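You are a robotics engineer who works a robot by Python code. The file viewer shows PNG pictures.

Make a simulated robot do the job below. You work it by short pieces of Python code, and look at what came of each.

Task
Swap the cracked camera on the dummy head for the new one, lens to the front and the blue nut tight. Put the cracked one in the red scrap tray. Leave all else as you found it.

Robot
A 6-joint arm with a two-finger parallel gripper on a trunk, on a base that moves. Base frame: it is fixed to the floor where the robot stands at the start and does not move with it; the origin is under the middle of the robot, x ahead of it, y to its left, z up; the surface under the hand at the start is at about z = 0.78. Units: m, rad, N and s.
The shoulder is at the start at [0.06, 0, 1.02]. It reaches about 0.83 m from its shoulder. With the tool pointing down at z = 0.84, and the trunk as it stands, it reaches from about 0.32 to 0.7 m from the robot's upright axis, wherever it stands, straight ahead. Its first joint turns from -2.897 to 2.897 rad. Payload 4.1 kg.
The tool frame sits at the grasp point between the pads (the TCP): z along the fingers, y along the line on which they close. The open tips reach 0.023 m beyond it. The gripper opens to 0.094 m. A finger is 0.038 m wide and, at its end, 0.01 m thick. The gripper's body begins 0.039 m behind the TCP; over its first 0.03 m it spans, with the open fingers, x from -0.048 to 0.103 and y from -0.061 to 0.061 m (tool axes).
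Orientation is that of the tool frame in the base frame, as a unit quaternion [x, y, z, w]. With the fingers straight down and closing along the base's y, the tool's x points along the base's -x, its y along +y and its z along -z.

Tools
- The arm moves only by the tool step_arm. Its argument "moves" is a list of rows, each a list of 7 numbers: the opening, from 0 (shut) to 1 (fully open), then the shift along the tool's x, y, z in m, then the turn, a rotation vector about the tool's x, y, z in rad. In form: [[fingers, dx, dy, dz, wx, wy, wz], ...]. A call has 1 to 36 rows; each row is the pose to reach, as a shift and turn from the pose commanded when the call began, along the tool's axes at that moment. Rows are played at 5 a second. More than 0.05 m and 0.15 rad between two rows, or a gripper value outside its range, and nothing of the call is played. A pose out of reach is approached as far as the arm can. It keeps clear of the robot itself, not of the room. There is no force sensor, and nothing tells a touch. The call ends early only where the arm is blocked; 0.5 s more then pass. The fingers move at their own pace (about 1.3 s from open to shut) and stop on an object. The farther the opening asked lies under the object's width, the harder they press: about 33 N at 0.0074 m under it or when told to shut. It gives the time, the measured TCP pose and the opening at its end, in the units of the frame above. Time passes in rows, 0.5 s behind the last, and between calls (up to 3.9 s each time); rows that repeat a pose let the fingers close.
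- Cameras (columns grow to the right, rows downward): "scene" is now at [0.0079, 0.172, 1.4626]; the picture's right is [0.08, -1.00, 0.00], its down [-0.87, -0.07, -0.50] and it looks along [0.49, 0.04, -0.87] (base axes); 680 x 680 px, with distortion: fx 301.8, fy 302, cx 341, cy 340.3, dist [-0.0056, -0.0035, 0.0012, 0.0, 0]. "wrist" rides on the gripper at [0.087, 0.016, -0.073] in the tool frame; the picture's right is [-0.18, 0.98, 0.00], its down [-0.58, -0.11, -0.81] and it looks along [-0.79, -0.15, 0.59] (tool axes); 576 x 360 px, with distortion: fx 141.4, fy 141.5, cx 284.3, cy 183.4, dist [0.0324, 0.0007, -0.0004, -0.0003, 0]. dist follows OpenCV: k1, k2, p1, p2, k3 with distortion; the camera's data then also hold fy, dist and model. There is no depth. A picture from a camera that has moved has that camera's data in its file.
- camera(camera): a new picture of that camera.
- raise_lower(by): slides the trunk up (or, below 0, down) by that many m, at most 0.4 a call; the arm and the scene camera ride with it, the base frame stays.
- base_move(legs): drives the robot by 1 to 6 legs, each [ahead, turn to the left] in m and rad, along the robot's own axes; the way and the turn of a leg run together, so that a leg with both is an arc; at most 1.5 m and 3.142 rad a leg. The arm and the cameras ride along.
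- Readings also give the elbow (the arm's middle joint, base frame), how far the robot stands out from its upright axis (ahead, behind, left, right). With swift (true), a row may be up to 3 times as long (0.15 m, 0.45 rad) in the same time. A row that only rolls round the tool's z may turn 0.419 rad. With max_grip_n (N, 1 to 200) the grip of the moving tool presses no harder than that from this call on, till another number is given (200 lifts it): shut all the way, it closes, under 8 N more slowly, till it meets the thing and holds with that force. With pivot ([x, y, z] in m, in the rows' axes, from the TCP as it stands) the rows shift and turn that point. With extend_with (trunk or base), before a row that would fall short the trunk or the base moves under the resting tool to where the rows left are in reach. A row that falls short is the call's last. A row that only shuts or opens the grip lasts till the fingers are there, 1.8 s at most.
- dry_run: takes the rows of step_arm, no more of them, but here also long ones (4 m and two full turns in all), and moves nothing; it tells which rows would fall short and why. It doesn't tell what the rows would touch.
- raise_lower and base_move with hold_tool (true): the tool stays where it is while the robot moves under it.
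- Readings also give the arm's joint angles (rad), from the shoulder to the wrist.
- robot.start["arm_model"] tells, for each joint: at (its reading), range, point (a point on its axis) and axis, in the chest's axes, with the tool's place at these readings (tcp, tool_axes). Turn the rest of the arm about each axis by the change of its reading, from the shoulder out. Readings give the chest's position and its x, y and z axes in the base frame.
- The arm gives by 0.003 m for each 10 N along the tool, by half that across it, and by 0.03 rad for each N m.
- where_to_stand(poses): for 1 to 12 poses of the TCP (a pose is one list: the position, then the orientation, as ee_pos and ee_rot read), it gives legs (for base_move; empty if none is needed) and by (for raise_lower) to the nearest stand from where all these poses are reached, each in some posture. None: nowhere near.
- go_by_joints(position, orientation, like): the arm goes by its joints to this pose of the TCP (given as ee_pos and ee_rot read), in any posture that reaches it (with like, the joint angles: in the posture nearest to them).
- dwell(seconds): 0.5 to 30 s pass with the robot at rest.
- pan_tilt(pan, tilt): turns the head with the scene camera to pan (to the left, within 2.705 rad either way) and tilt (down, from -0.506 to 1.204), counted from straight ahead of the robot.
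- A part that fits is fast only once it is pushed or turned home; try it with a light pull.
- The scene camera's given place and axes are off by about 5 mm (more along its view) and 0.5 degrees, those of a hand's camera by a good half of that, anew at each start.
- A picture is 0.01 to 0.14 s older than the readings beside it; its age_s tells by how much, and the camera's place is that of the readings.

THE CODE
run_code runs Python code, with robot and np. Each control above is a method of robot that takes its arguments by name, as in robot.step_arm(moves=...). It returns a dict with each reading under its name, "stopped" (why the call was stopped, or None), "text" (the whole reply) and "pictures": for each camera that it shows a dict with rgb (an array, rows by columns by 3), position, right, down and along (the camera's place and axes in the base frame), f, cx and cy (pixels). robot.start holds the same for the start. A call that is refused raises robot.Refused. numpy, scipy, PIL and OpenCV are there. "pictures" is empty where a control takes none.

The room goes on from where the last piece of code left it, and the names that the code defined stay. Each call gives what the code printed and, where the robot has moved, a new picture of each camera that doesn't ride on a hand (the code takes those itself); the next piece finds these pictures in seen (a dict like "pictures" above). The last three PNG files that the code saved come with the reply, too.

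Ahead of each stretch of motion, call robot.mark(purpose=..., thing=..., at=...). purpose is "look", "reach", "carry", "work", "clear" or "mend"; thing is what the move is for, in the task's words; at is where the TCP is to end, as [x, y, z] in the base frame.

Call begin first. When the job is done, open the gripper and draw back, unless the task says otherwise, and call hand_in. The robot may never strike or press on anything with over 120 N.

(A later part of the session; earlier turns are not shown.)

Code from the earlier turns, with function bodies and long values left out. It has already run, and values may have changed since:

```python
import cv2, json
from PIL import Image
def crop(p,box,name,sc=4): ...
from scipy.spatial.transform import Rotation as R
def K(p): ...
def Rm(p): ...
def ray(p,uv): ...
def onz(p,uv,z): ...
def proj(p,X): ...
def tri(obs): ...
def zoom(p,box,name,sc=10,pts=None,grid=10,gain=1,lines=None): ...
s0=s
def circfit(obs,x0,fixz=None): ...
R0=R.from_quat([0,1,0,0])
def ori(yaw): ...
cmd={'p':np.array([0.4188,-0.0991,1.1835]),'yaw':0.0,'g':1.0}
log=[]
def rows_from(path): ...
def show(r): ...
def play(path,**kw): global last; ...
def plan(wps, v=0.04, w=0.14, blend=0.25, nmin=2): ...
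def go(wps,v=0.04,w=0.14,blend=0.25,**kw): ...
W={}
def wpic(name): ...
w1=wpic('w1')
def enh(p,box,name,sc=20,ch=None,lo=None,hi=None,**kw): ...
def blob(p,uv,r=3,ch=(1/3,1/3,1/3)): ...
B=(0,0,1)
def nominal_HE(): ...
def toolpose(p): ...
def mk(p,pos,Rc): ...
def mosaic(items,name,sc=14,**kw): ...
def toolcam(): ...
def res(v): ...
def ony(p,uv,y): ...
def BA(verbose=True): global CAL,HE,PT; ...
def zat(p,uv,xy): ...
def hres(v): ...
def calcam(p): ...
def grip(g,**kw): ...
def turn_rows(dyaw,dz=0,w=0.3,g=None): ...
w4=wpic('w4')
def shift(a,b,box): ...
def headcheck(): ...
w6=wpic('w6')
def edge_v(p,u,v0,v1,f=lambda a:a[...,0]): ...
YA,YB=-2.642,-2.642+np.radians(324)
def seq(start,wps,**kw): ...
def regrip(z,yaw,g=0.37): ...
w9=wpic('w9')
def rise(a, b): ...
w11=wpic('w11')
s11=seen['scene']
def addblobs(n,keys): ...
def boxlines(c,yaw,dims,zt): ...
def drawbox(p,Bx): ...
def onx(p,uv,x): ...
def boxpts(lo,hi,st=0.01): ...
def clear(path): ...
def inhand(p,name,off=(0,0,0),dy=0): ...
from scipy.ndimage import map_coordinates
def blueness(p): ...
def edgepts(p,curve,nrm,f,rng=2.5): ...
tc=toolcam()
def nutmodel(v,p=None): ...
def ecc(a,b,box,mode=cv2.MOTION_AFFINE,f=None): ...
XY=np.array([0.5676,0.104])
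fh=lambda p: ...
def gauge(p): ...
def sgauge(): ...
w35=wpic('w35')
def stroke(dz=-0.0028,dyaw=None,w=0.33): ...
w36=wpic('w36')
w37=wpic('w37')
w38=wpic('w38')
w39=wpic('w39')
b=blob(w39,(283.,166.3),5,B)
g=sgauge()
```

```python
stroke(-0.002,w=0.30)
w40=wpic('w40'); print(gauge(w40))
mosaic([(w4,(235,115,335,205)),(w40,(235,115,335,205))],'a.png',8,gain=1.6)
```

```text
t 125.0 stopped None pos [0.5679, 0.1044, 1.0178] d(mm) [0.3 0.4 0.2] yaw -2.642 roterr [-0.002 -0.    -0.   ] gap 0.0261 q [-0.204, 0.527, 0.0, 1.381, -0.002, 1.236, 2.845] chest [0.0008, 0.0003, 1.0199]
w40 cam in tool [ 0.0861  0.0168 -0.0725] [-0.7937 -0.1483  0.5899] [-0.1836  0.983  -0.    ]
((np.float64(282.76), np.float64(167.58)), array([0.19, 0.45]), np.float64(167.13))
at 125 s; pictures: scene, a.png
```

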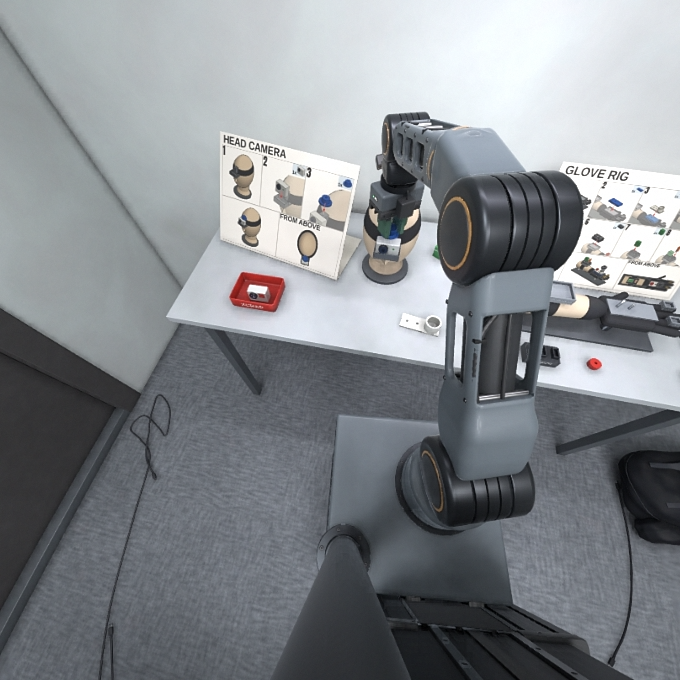

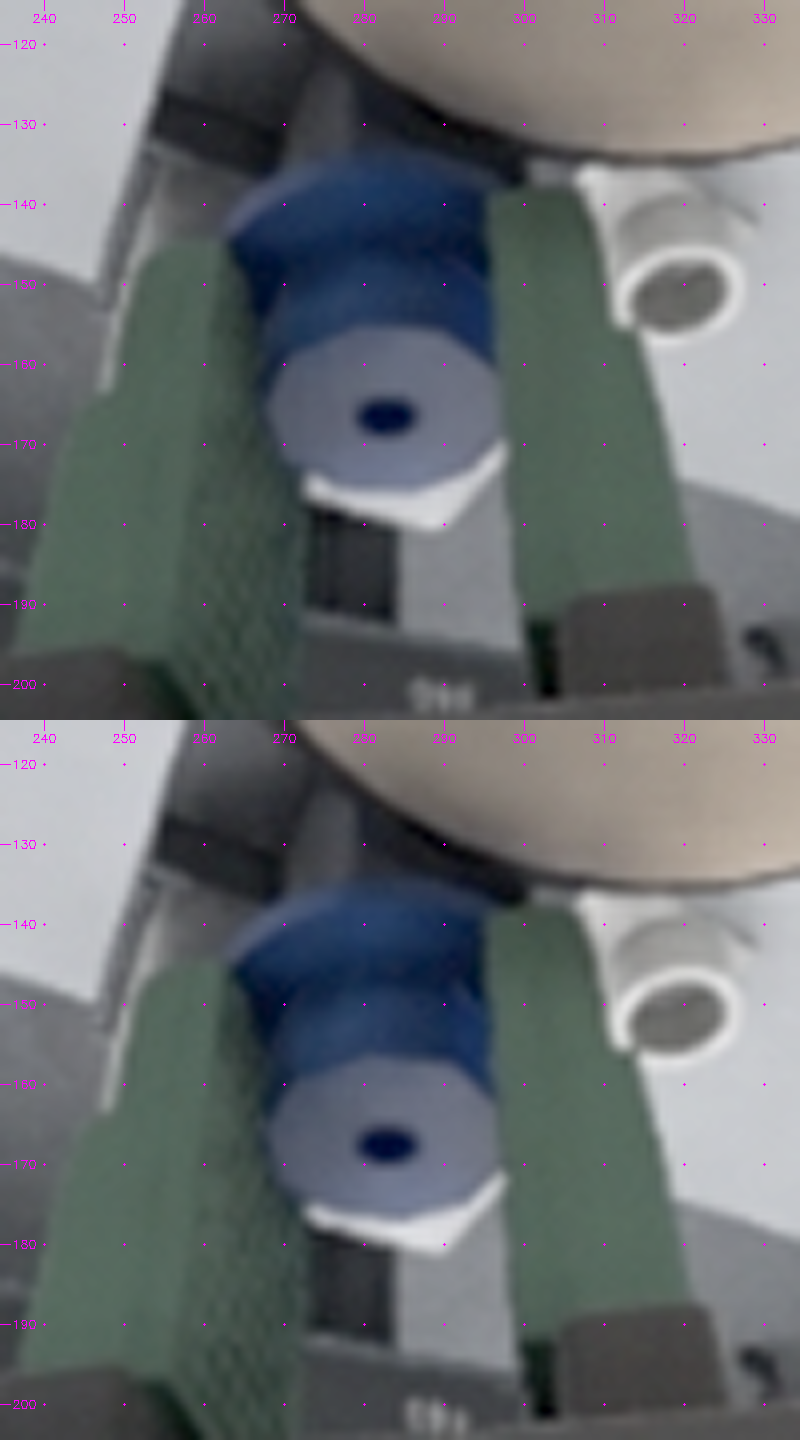

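```python
regrip(1.0188,YB)
w41=wpic('w41'); b=blob(w41,(283.,166.3),5,B); print(b,b[1]-fh(w41)); g=sgauge(); print(g[:2])
stroke(-0.0012,-np.radians(170),w=0.22)
w42=wpic('w42'); print(blob(w42,(283.,166.3),5,B))
mosaic([(w41,(245,125,320,190)),(w42,(245,125,320,190))],'a.png',10,gain=1.6)
```

```text
t 129.8 stopped None pos [0.5675, 0.1048, 1.0178] d(mm) [-0.1  0.8 -1. ] yaw 3.013 roterr [-0.    -0.     0.001] gap 0.0268 q [-0.202, 0.525, 0.0, 1.381, 0.002, 1.237, -2.812] chest [0.0008, 0.0005, 1.0199]
w41 cam in tool [ 0.0876  0.0176 -0.0739] [-0.7935 -0.149   0.59  ] [-1.842e-01  9.829e-01  6.000e-04]
(np.float64(283.12), np.float64(166.69)) 41.37777777777778
(np.float64(238.71), array([0.06, 0.01]))
t 133.4 stopped None pos [0.5674, 0.1048, 1.0189] d(mm) [-0.2  0.8  1.3] yaw 0.046 roterr [-0.002 -0.     0.006] gap 0.0252 q [-0.204, 0.527, 0.0, 1.379, -0.002, 1.236, 0.154] chest [0.0008, 0.0003, 1.02]
w42 cam in tool [ 0.0879  0.0146 -0.0716] [-0.792  -0.1489  0.5921] [-0.1855  0.9827 -0.0011]
(np.float64(283.07), np.float64(167.35))
at 133 s; pictures: scene, a.png
```

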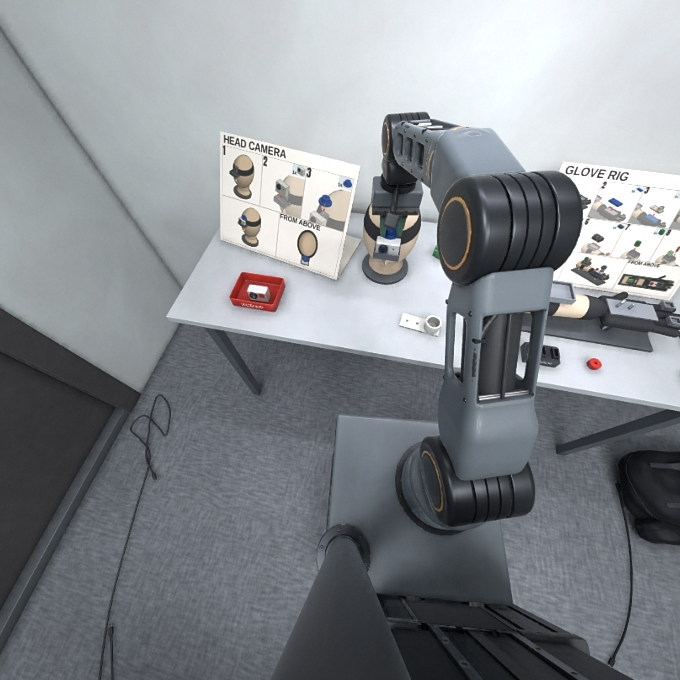

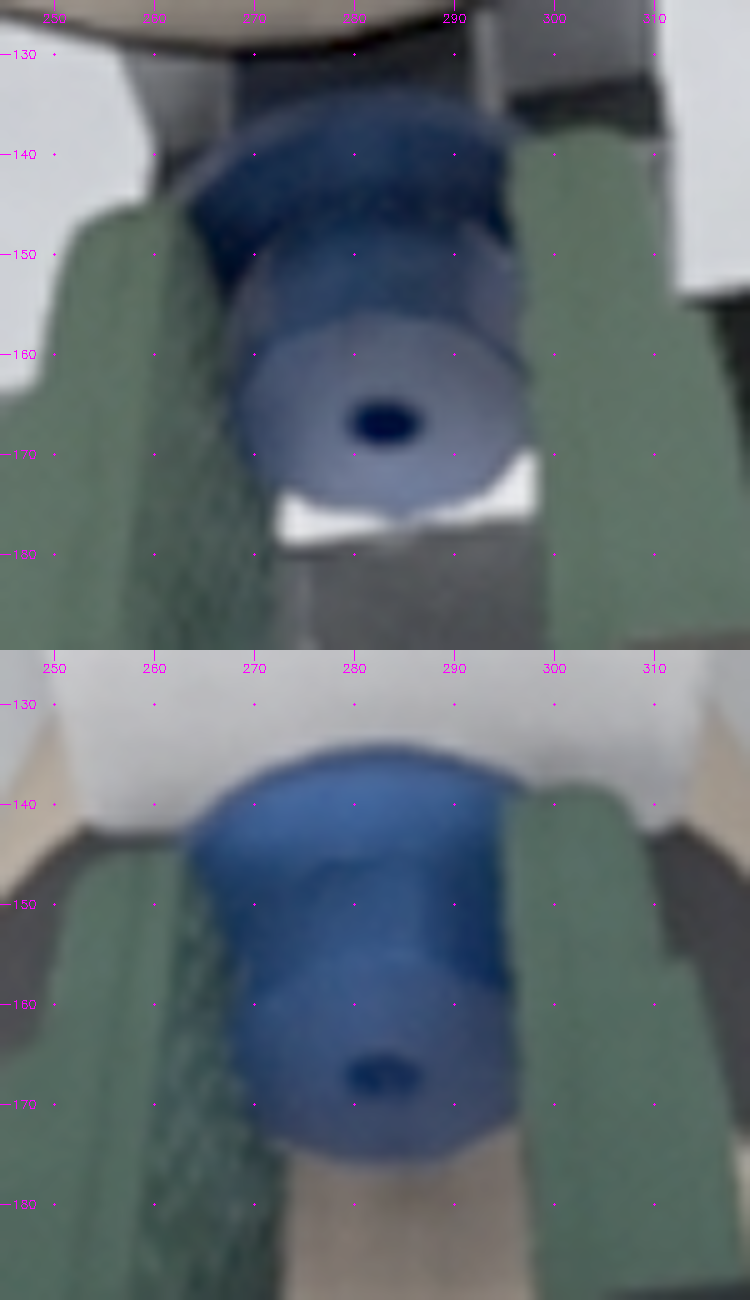

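```python
def topview(p,n=400,half=0.019):
    b=blob(p,(283.,166.6),5,B); c=onz(tc,b,0.0122)
    g=np.linspace(-half,half,n); X,Y=np.meshgrid(g,g)
    uv=proj(tc,np.c_[c[0]-Y.ravel(),c[1]+X.ravel(),np.full(n*n,c[2])]).reshape(n,n,2).astype(np.float32)
    im=cv2.remap(p['rgb'],uv[...,0],uv[...,1],cv2.INTER_CUBIC).astype(float)
    lo,hi=np.percentile(im,2),np.percentile(im,90); im=(np.clip((im-lo)/(hi-lo),0,1)*255).astype(np.uint8)
    for k in range(10):
        a=np.radians(36*k); r=0.0165/half*n/2; cv2.circle(im,(int(n/2+r*np.sin(a)),int(n/2-r*np.cos(a))),2,(255,0,0),-1)
    return im
def tops(ns,name):
    ims=[topview(W[n]) for n in ns]; h=len(ims)//2
    Image.fromarray(np.vstack([np.hstack(ims[:h]),np.hstack(ims[h:])])).save(name)
tops(['w4','w5','w39','w40','w41','w42'],'a.png')
print([(n,l[3]) for n,l in zip(range(100),log)])
```

```text
[(0, 0.0653), (1, 0.052), (2, 0.039), (3, 0.0264), (4, 0.0264), (5, 0.0264), (6, 0.0264), (7, 0.0254), (8, 0.025), (9, 0.0256), (10, 0.0253), (11, 0.0261), (12, 0.0261), (13, 0.0267), (14, 0.0267), (15, 0.0267), (16, 0.0399), (17, 0.0733), (18, 0.0663), (19, 0.0536), (20, 0.0536), (21, 0.0536), (22, 0.0643), (23, 0.0734), (24, 0.0655), (25, 0.0533), (26, 0.0533), (27, 0.0533), (28, 0.0657), (29, 0.0425), (30, 0.0269), (31, 0.0269), (32, 0.0269), (33, 0.0269), (34, 0.0264), (35, 0.0262), (36, 0.0249), (37, 0.0249), (38, 0.026), (39, 0.0261), (40, 0.0268), (41, 0.0252)]
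at 133 s; pictures: a.png
```

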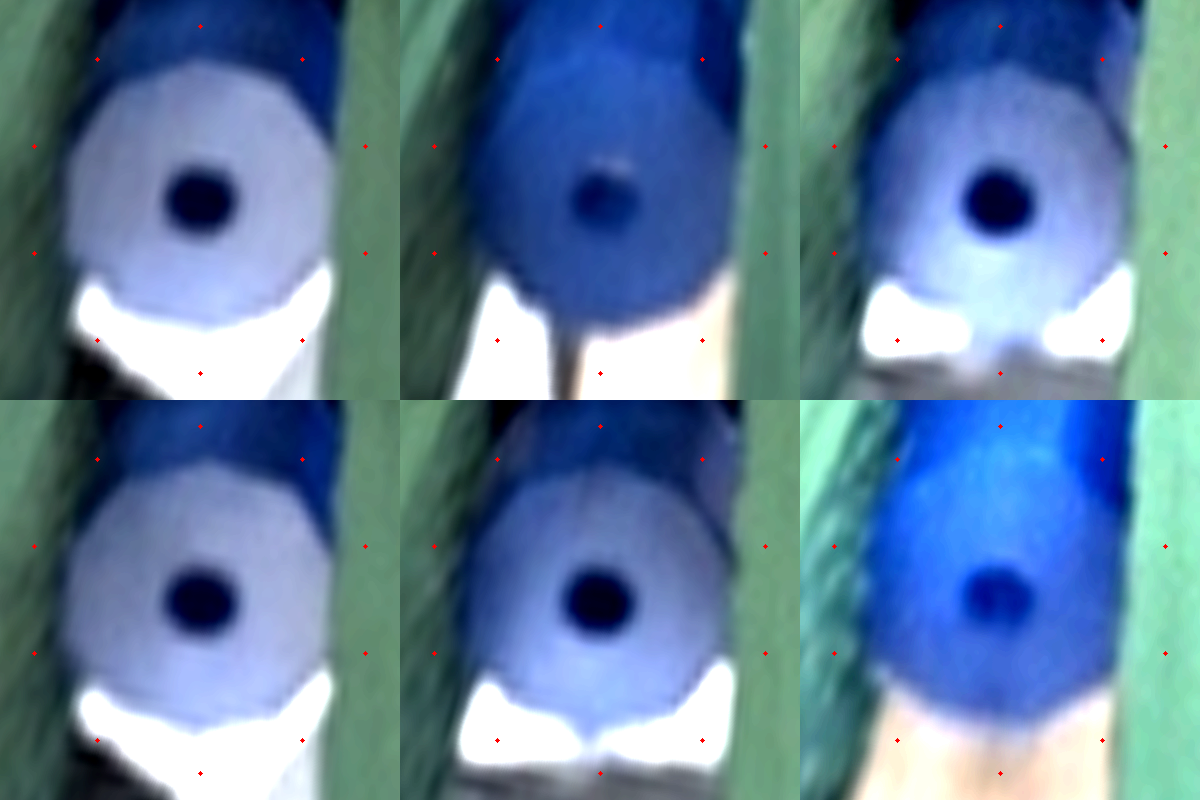

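```python
def phase(p,arcs=((130,230),),dbg=False):
    # angle of a knob corner from the tool's +x, about the tool's z; returns world angle mod 36 too
    b=blob(p,(283.,166.8),5,B); c=onz(tc,b,0.0122); a=p['rgb'].astype(float); A=[];Rr_=[]
    for a0,a1 in arcs:
        for ang in np.arange(a0,a1+1,2.):
            r=np.linspace(.0108,.0162,55); t=np.radians(ang); uv=proj(tc,np.c_[c[0]+r*np.cos(t),c[1]+r*np.sin(t),np.full(55,c[2])])
            s=np.array([map_coordinates(a[...,k],[uv[:,1],uv[:,0]],order=3) for k in range(3)]); g=np.linalg.norm(np.gradient(s,axis=1),axis=0); w_=np.clip(g-.5*g.max(),0,None)
            A.append(t);Rr_.append((w_@r)/w_.sum())
    A=np.array(A);Rr_=np.array(Rr_); M=np.c_[np.cos(10*A),np.sin(10*A),np.ones_like(A),np.cos(A),np.sin(A)]
    co=np.linalg.lstsq(M,Rr_,rcond=None)[0]; ph=np.degrees(np.arctan2(co[1],co[0]))/10
    yaw=np.degrees((R.from_quat(p['ee'][1])*R0.inv()).as_euler('xyz')[2])
    return dict(inhand=round(ph,1),amp_mm=round(np.hypot(co[0],co[1])*1000,2),world=round((yaw+180-ph)%36,1))
for n in ('w4','w5','w16','w31','w40','w41','w42'): print(n,phase(W[n]))
play(turn_rows(-np.radians(54),0,0.10))
w43=wpic('w43'); print(phase(w43))
tops(['w42','w43'],'a.png'); zoom(w43,(235,95,335,195),'b.png',9,gain=1.4)
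```

```text
w4 {'inhand': np.float64(-4.3), 'amp_mm': np.float64(0.46), 'world': np.float64(32.9)}
w5 {'inhand': np.float64(-16.1), 'amp_mm': np.float64(0.4), 'world': np.float64(9.0)}
w16 {'inhand': np.float64(1.3), 'amp_mm': np.float64(0.13), 'world': np.float64(27.5)}
w31 {'inhand': np.float64(-0.3), 'amp_mm': np.float64(0.1), 'world': np.float64(28.9)}
w40 {'inhand': np.float64(-1.3), 'amp_mm': np.float64(0.17), 'world': np.float64(29.9)}
w41 {'inhand': np.float64(16.7), 'amp_mm': np.float64(0.29), 'world': np.float64(11.9)}
w42 {'inhand': np.float64(-13.5), 'amp_mm': np.float64(0.29), 'world': np.float64(16.5)}
t 136.0 stopped None pos [0.567, 0.105, 1.0187] d(mm) [-0.6  1.   1.1] yaw -0.897 roterr [-0.004  0.002  0.005] gap 0.0268 q [-0.204, 0.525, 0.0, 1.381, -0.002, 1.236, 1.094] chest [0.0008, 0.0004, 1.0199]
w43 cam in tool [ 0.0869  0.0146 -0.0714] [-0.7923 -0.1478  0.5921] [-1.835e-01  9.830e-01 -1.000e-04]
{'inhand': np.float64(-10.1), 'amp_mm': np.float64(0.33), 'world': np.float64(31.0)}
at 136 s; pictures: scene, a.png, b.png
```

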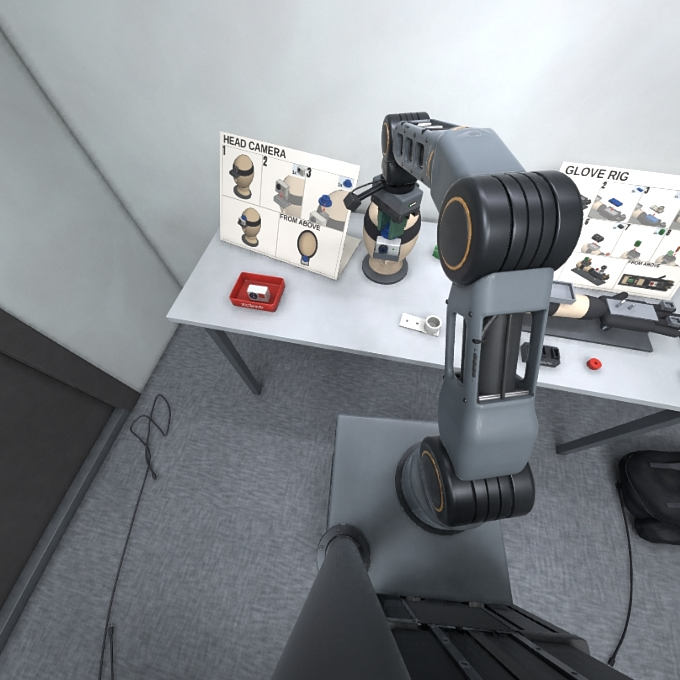

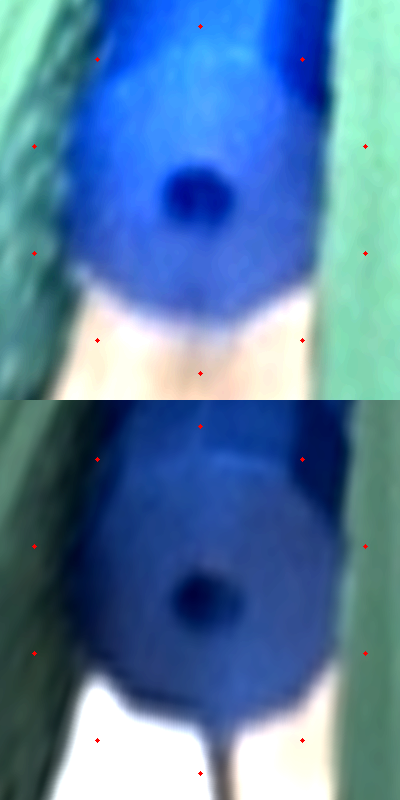

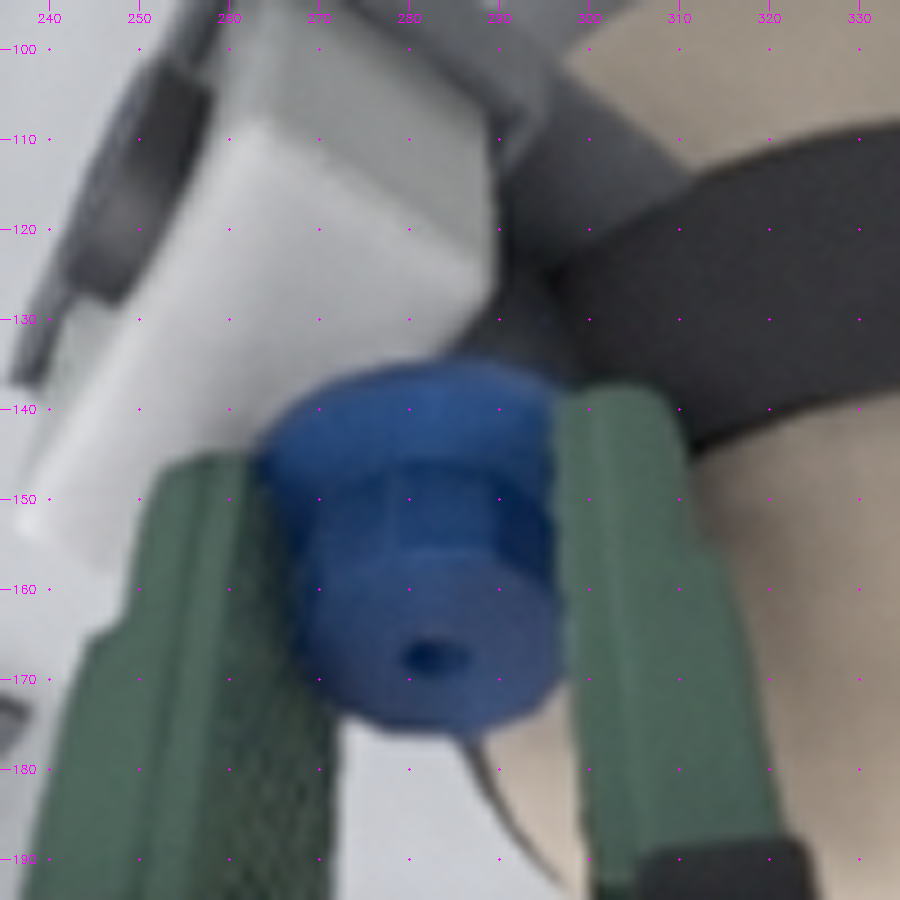

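```python
y=cmd['yaw']
play([((*XY,1.020),y,0),((*XY,1.022),y,0)])
w44=wpic('w44')
print('camera',shift(w43,w44,(245,98,295,130)),'nut',shift(w43,w44,(272,132,295,178)))
```

```text
t 136.6 stopped None pos [0.5671, 0.1049, 1.0187] d(mm) [-0.5  0.9 -3.3] yaw -0.897 roterr [-0.002  0.001  0.005] gap 0.0268 q [-0.204, 0.524, 0.0, 1.382, 0.0, 1.236, 1.096] chest [0.0012, 0.0007, 1.0197]
w44 cam in tool [ 0.0869  0.0149 -0.0714] [-0.7921 -0.1502  0.5918] [-0.185   0.9828  0.0018]
camera (0.998, array([-0.21,  0.17])) nut (0.998, array([ 0.07, -0.04]))
at 137 s; pictures: scene
```

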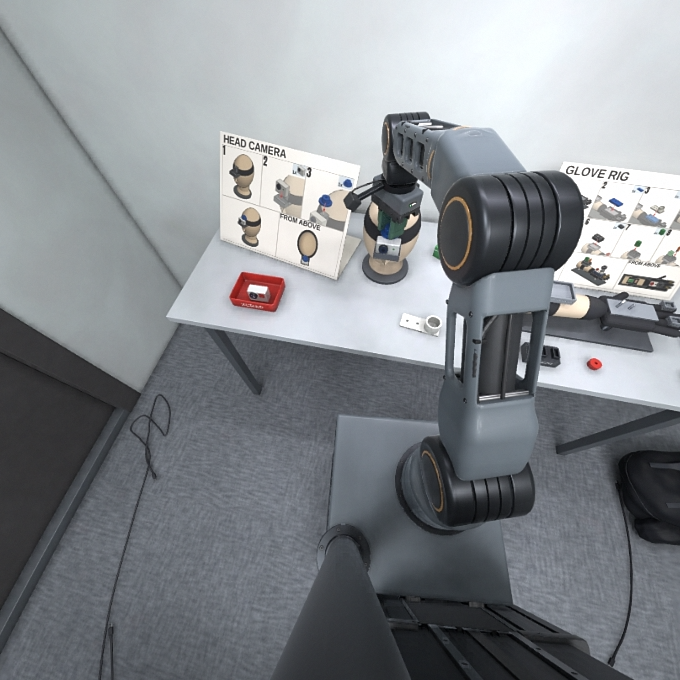

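```python
robot.mark(purpose='clear',thing='blue nut',at=[0.46,-0.04,1.16])
p=cmd['p'].copy()
path=[(p,y,0.40)]+seq((p,y,0.40),[((*XY,1.06),y,0.45),((0.555,0.085,1.085),-0.35,0.7)],v=0.02)
play(path)
w45=wpic('w45')
print('nut',shift(w1,w45,(286,104,320,132)),'shelf',shift(w1,w45,(300,48,322,63)),'band',shift(w1,w45,(322,98,350,128)),blob(w1,(303.3,125.6),5,B),blob(w45,(303.3,125.6),5,B))
mosaic([(w1,(255,45,335,140)),(w45,(255,45,335,140))],'a.png',8,gain=1.3)
enh(w45,(280,94,326,142),'b.png',20,ch=(.2,.3,.5),lo=45,hi=115)
```

```text
t 139.6 stopped None pos [0.5544, 0.085, 1.0856] d(mm) [-0.6  0.   0.6] yaw -0.35 roterr [ 0.002 -0.    -0.004] gap 0.0685 q [-0.171, 0.435, 0.0, 1.318, 0.002, 1.389, 0.522] chest [0.0008, 0.0004, 1.0199]
w45 cam in tool [ 0.0872  0.0163 -0.0738] [-0.7915 -0.1477  0.5931] [-1.828e-01  9.832e-01  9.000e-04]
nut (0.991, array([-1.  , -0.52])) shelf (0.998, array([-0.92, -0.43])) band (0.997, array([-1.19, -0.42])) (np.float64(303.34), np.float64(125.59)) (np.float64(302.39), np.float64(124.9))
at 140 s; pictures: scene, a.png, b.png
```

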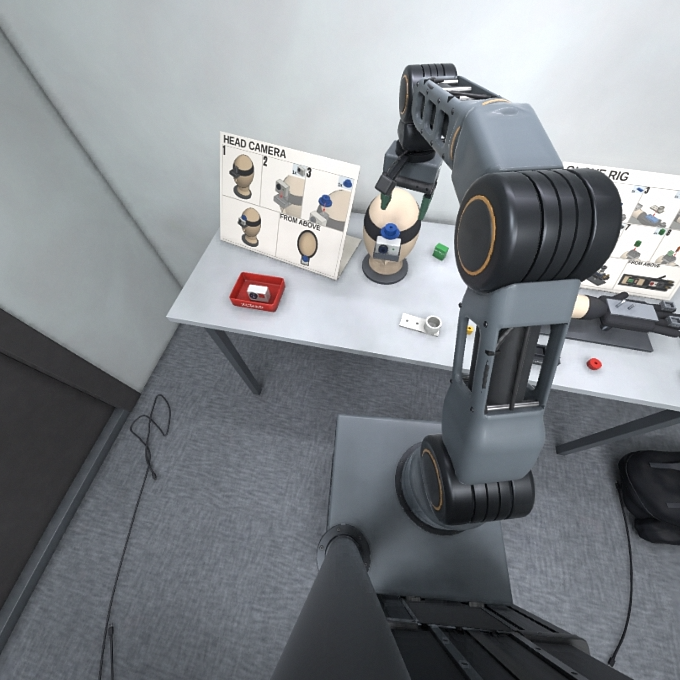

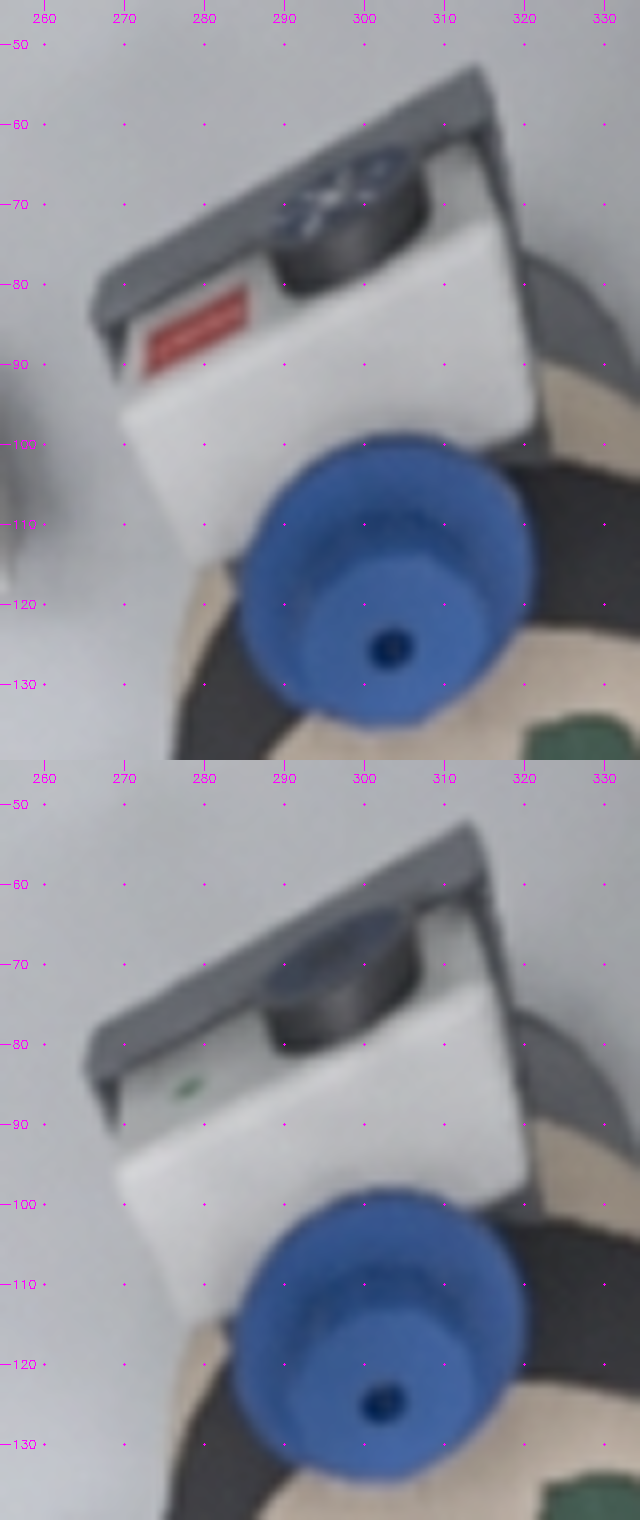

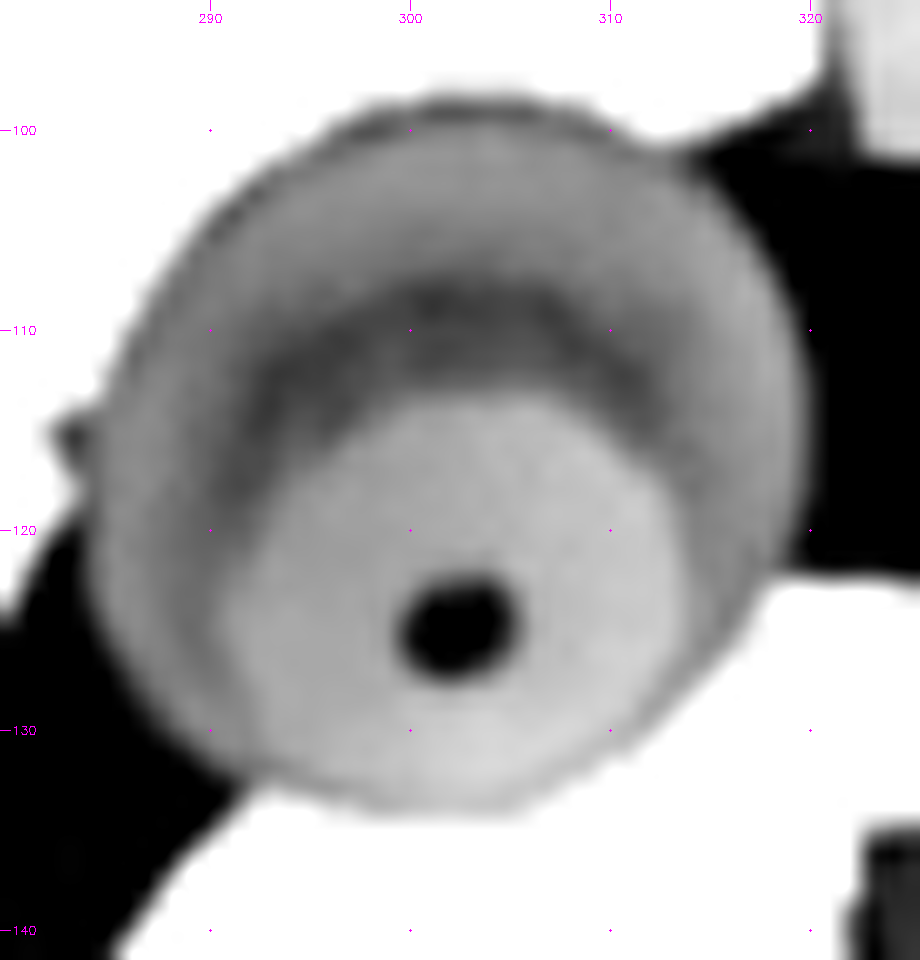

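```python
go([((0.44,-0.07,1.17),-0.05,1.0)])
sF=robot.camera(camera='scene')['pictures']['scene']
for n,box in dict(head=(358,262,412,288),nut=(380,221,400,238),plate=(395,310,445,340),green=(428,238,452,264),yellow=(460,321,476,338),tray=(226,298,282,314),card=(215,125,365,230)).items(): print(n,shift(s0,sF,box))
print(np.mean([edge_v(sF,u,233,243) for u in range(386,393)]).round(2),blob(sF,(390.3,226.6),2.5,B))
mosaic([(s0,(215,175,500,350)),(sF,(215,175,500,350))],'a.png',4,grid=0)
```

```text
t 141.4 stopped None pos [0.4397, -0.07, 1.169] d(mm) [-0.3  0.  -1. ] yaw -0.05 roterr [-0.    -0.002  0.004] gap 0.0921 q [0.182, 0.038, 0.0, 1.592, 0.0, 1.511, -0.138] chest [0.0008, 0.0004, 1.0199]
head (0.999, array([-0.06, -0.  ]))
nut (0.998, array([-0.04, -0.04]))
plate (0.992, array([-0.08, -0.02]))
green (0.999, array([-0.05, -0.05]))
yellow (0.996, array([-0.01,  0.04]))
tray (0.975, array([-0.  ,  0.05]))
card (0.999, array([-0.03,  0.  ]))
238.81 (np.float64(390.48), np.float64(226.67))
at 141 s; pictures: scene, a.png
```

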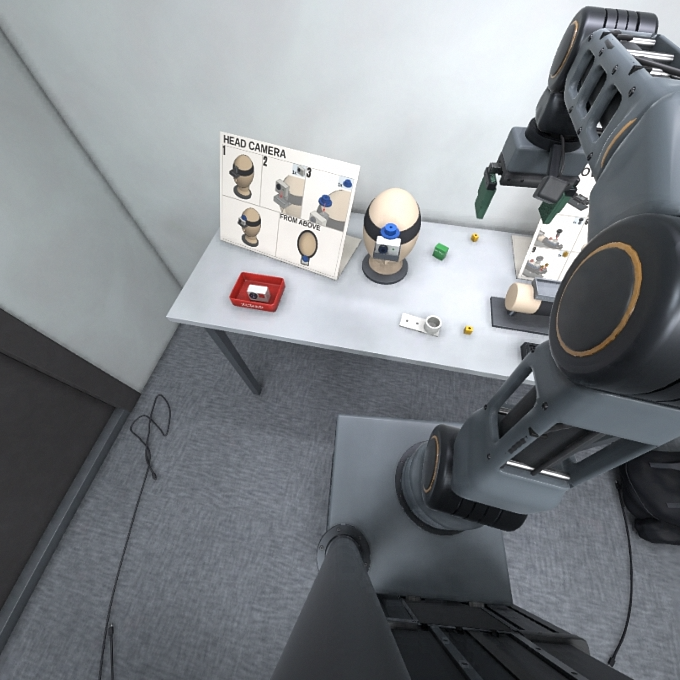

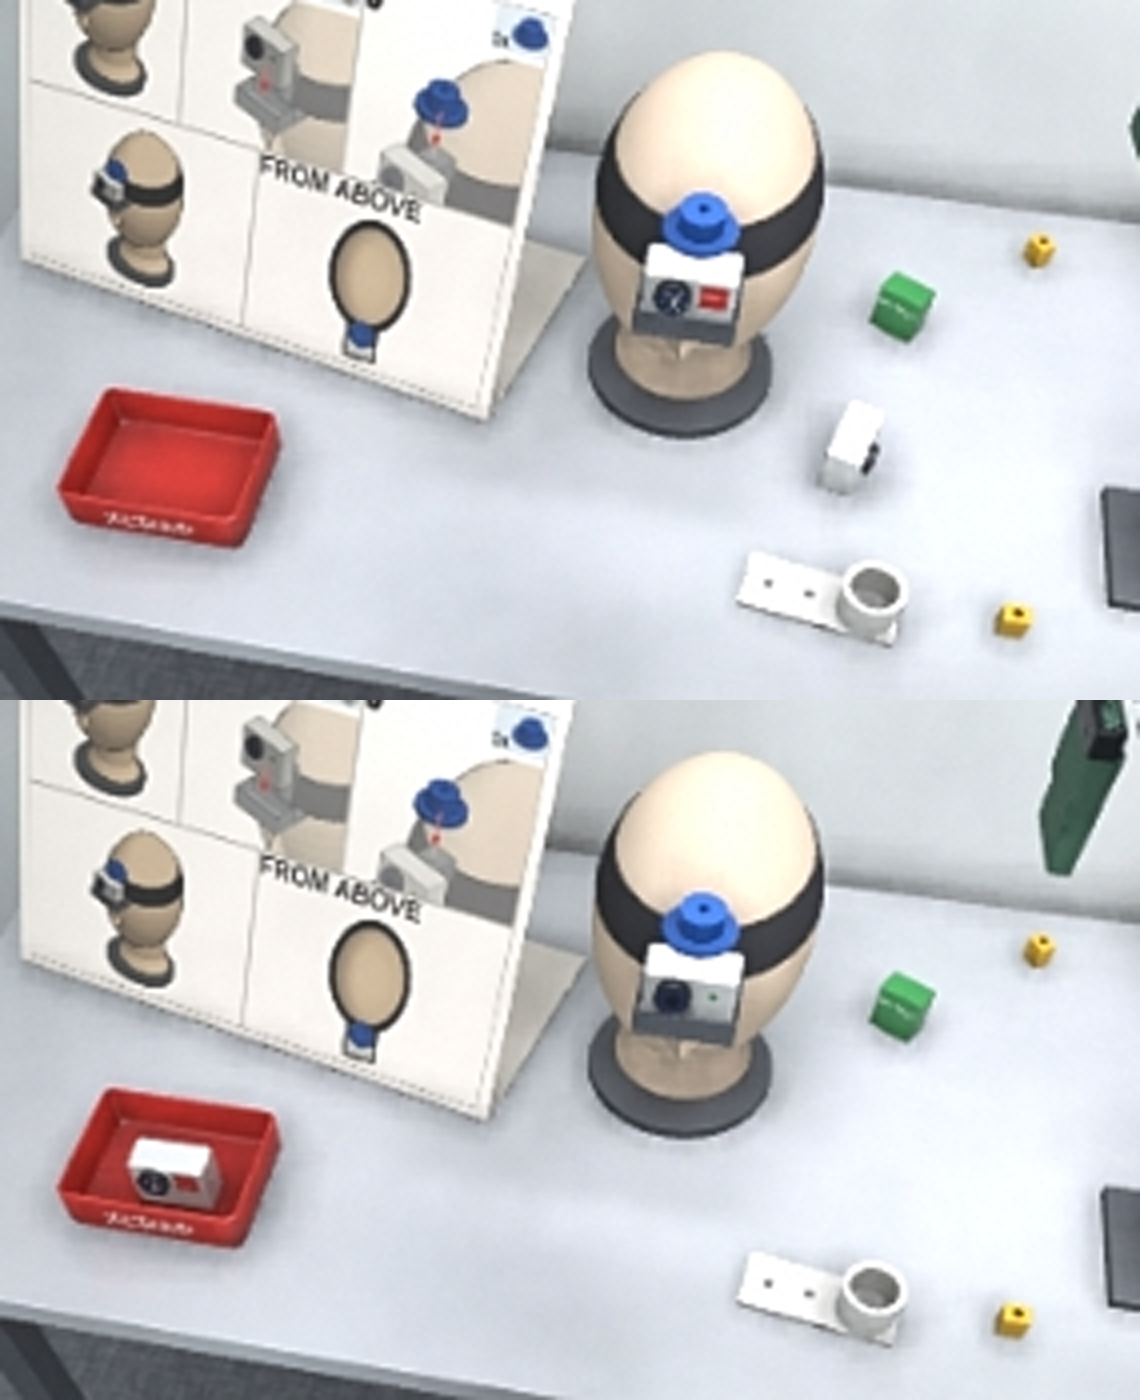

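Request:
hand_in()

```text
Handed in.
```

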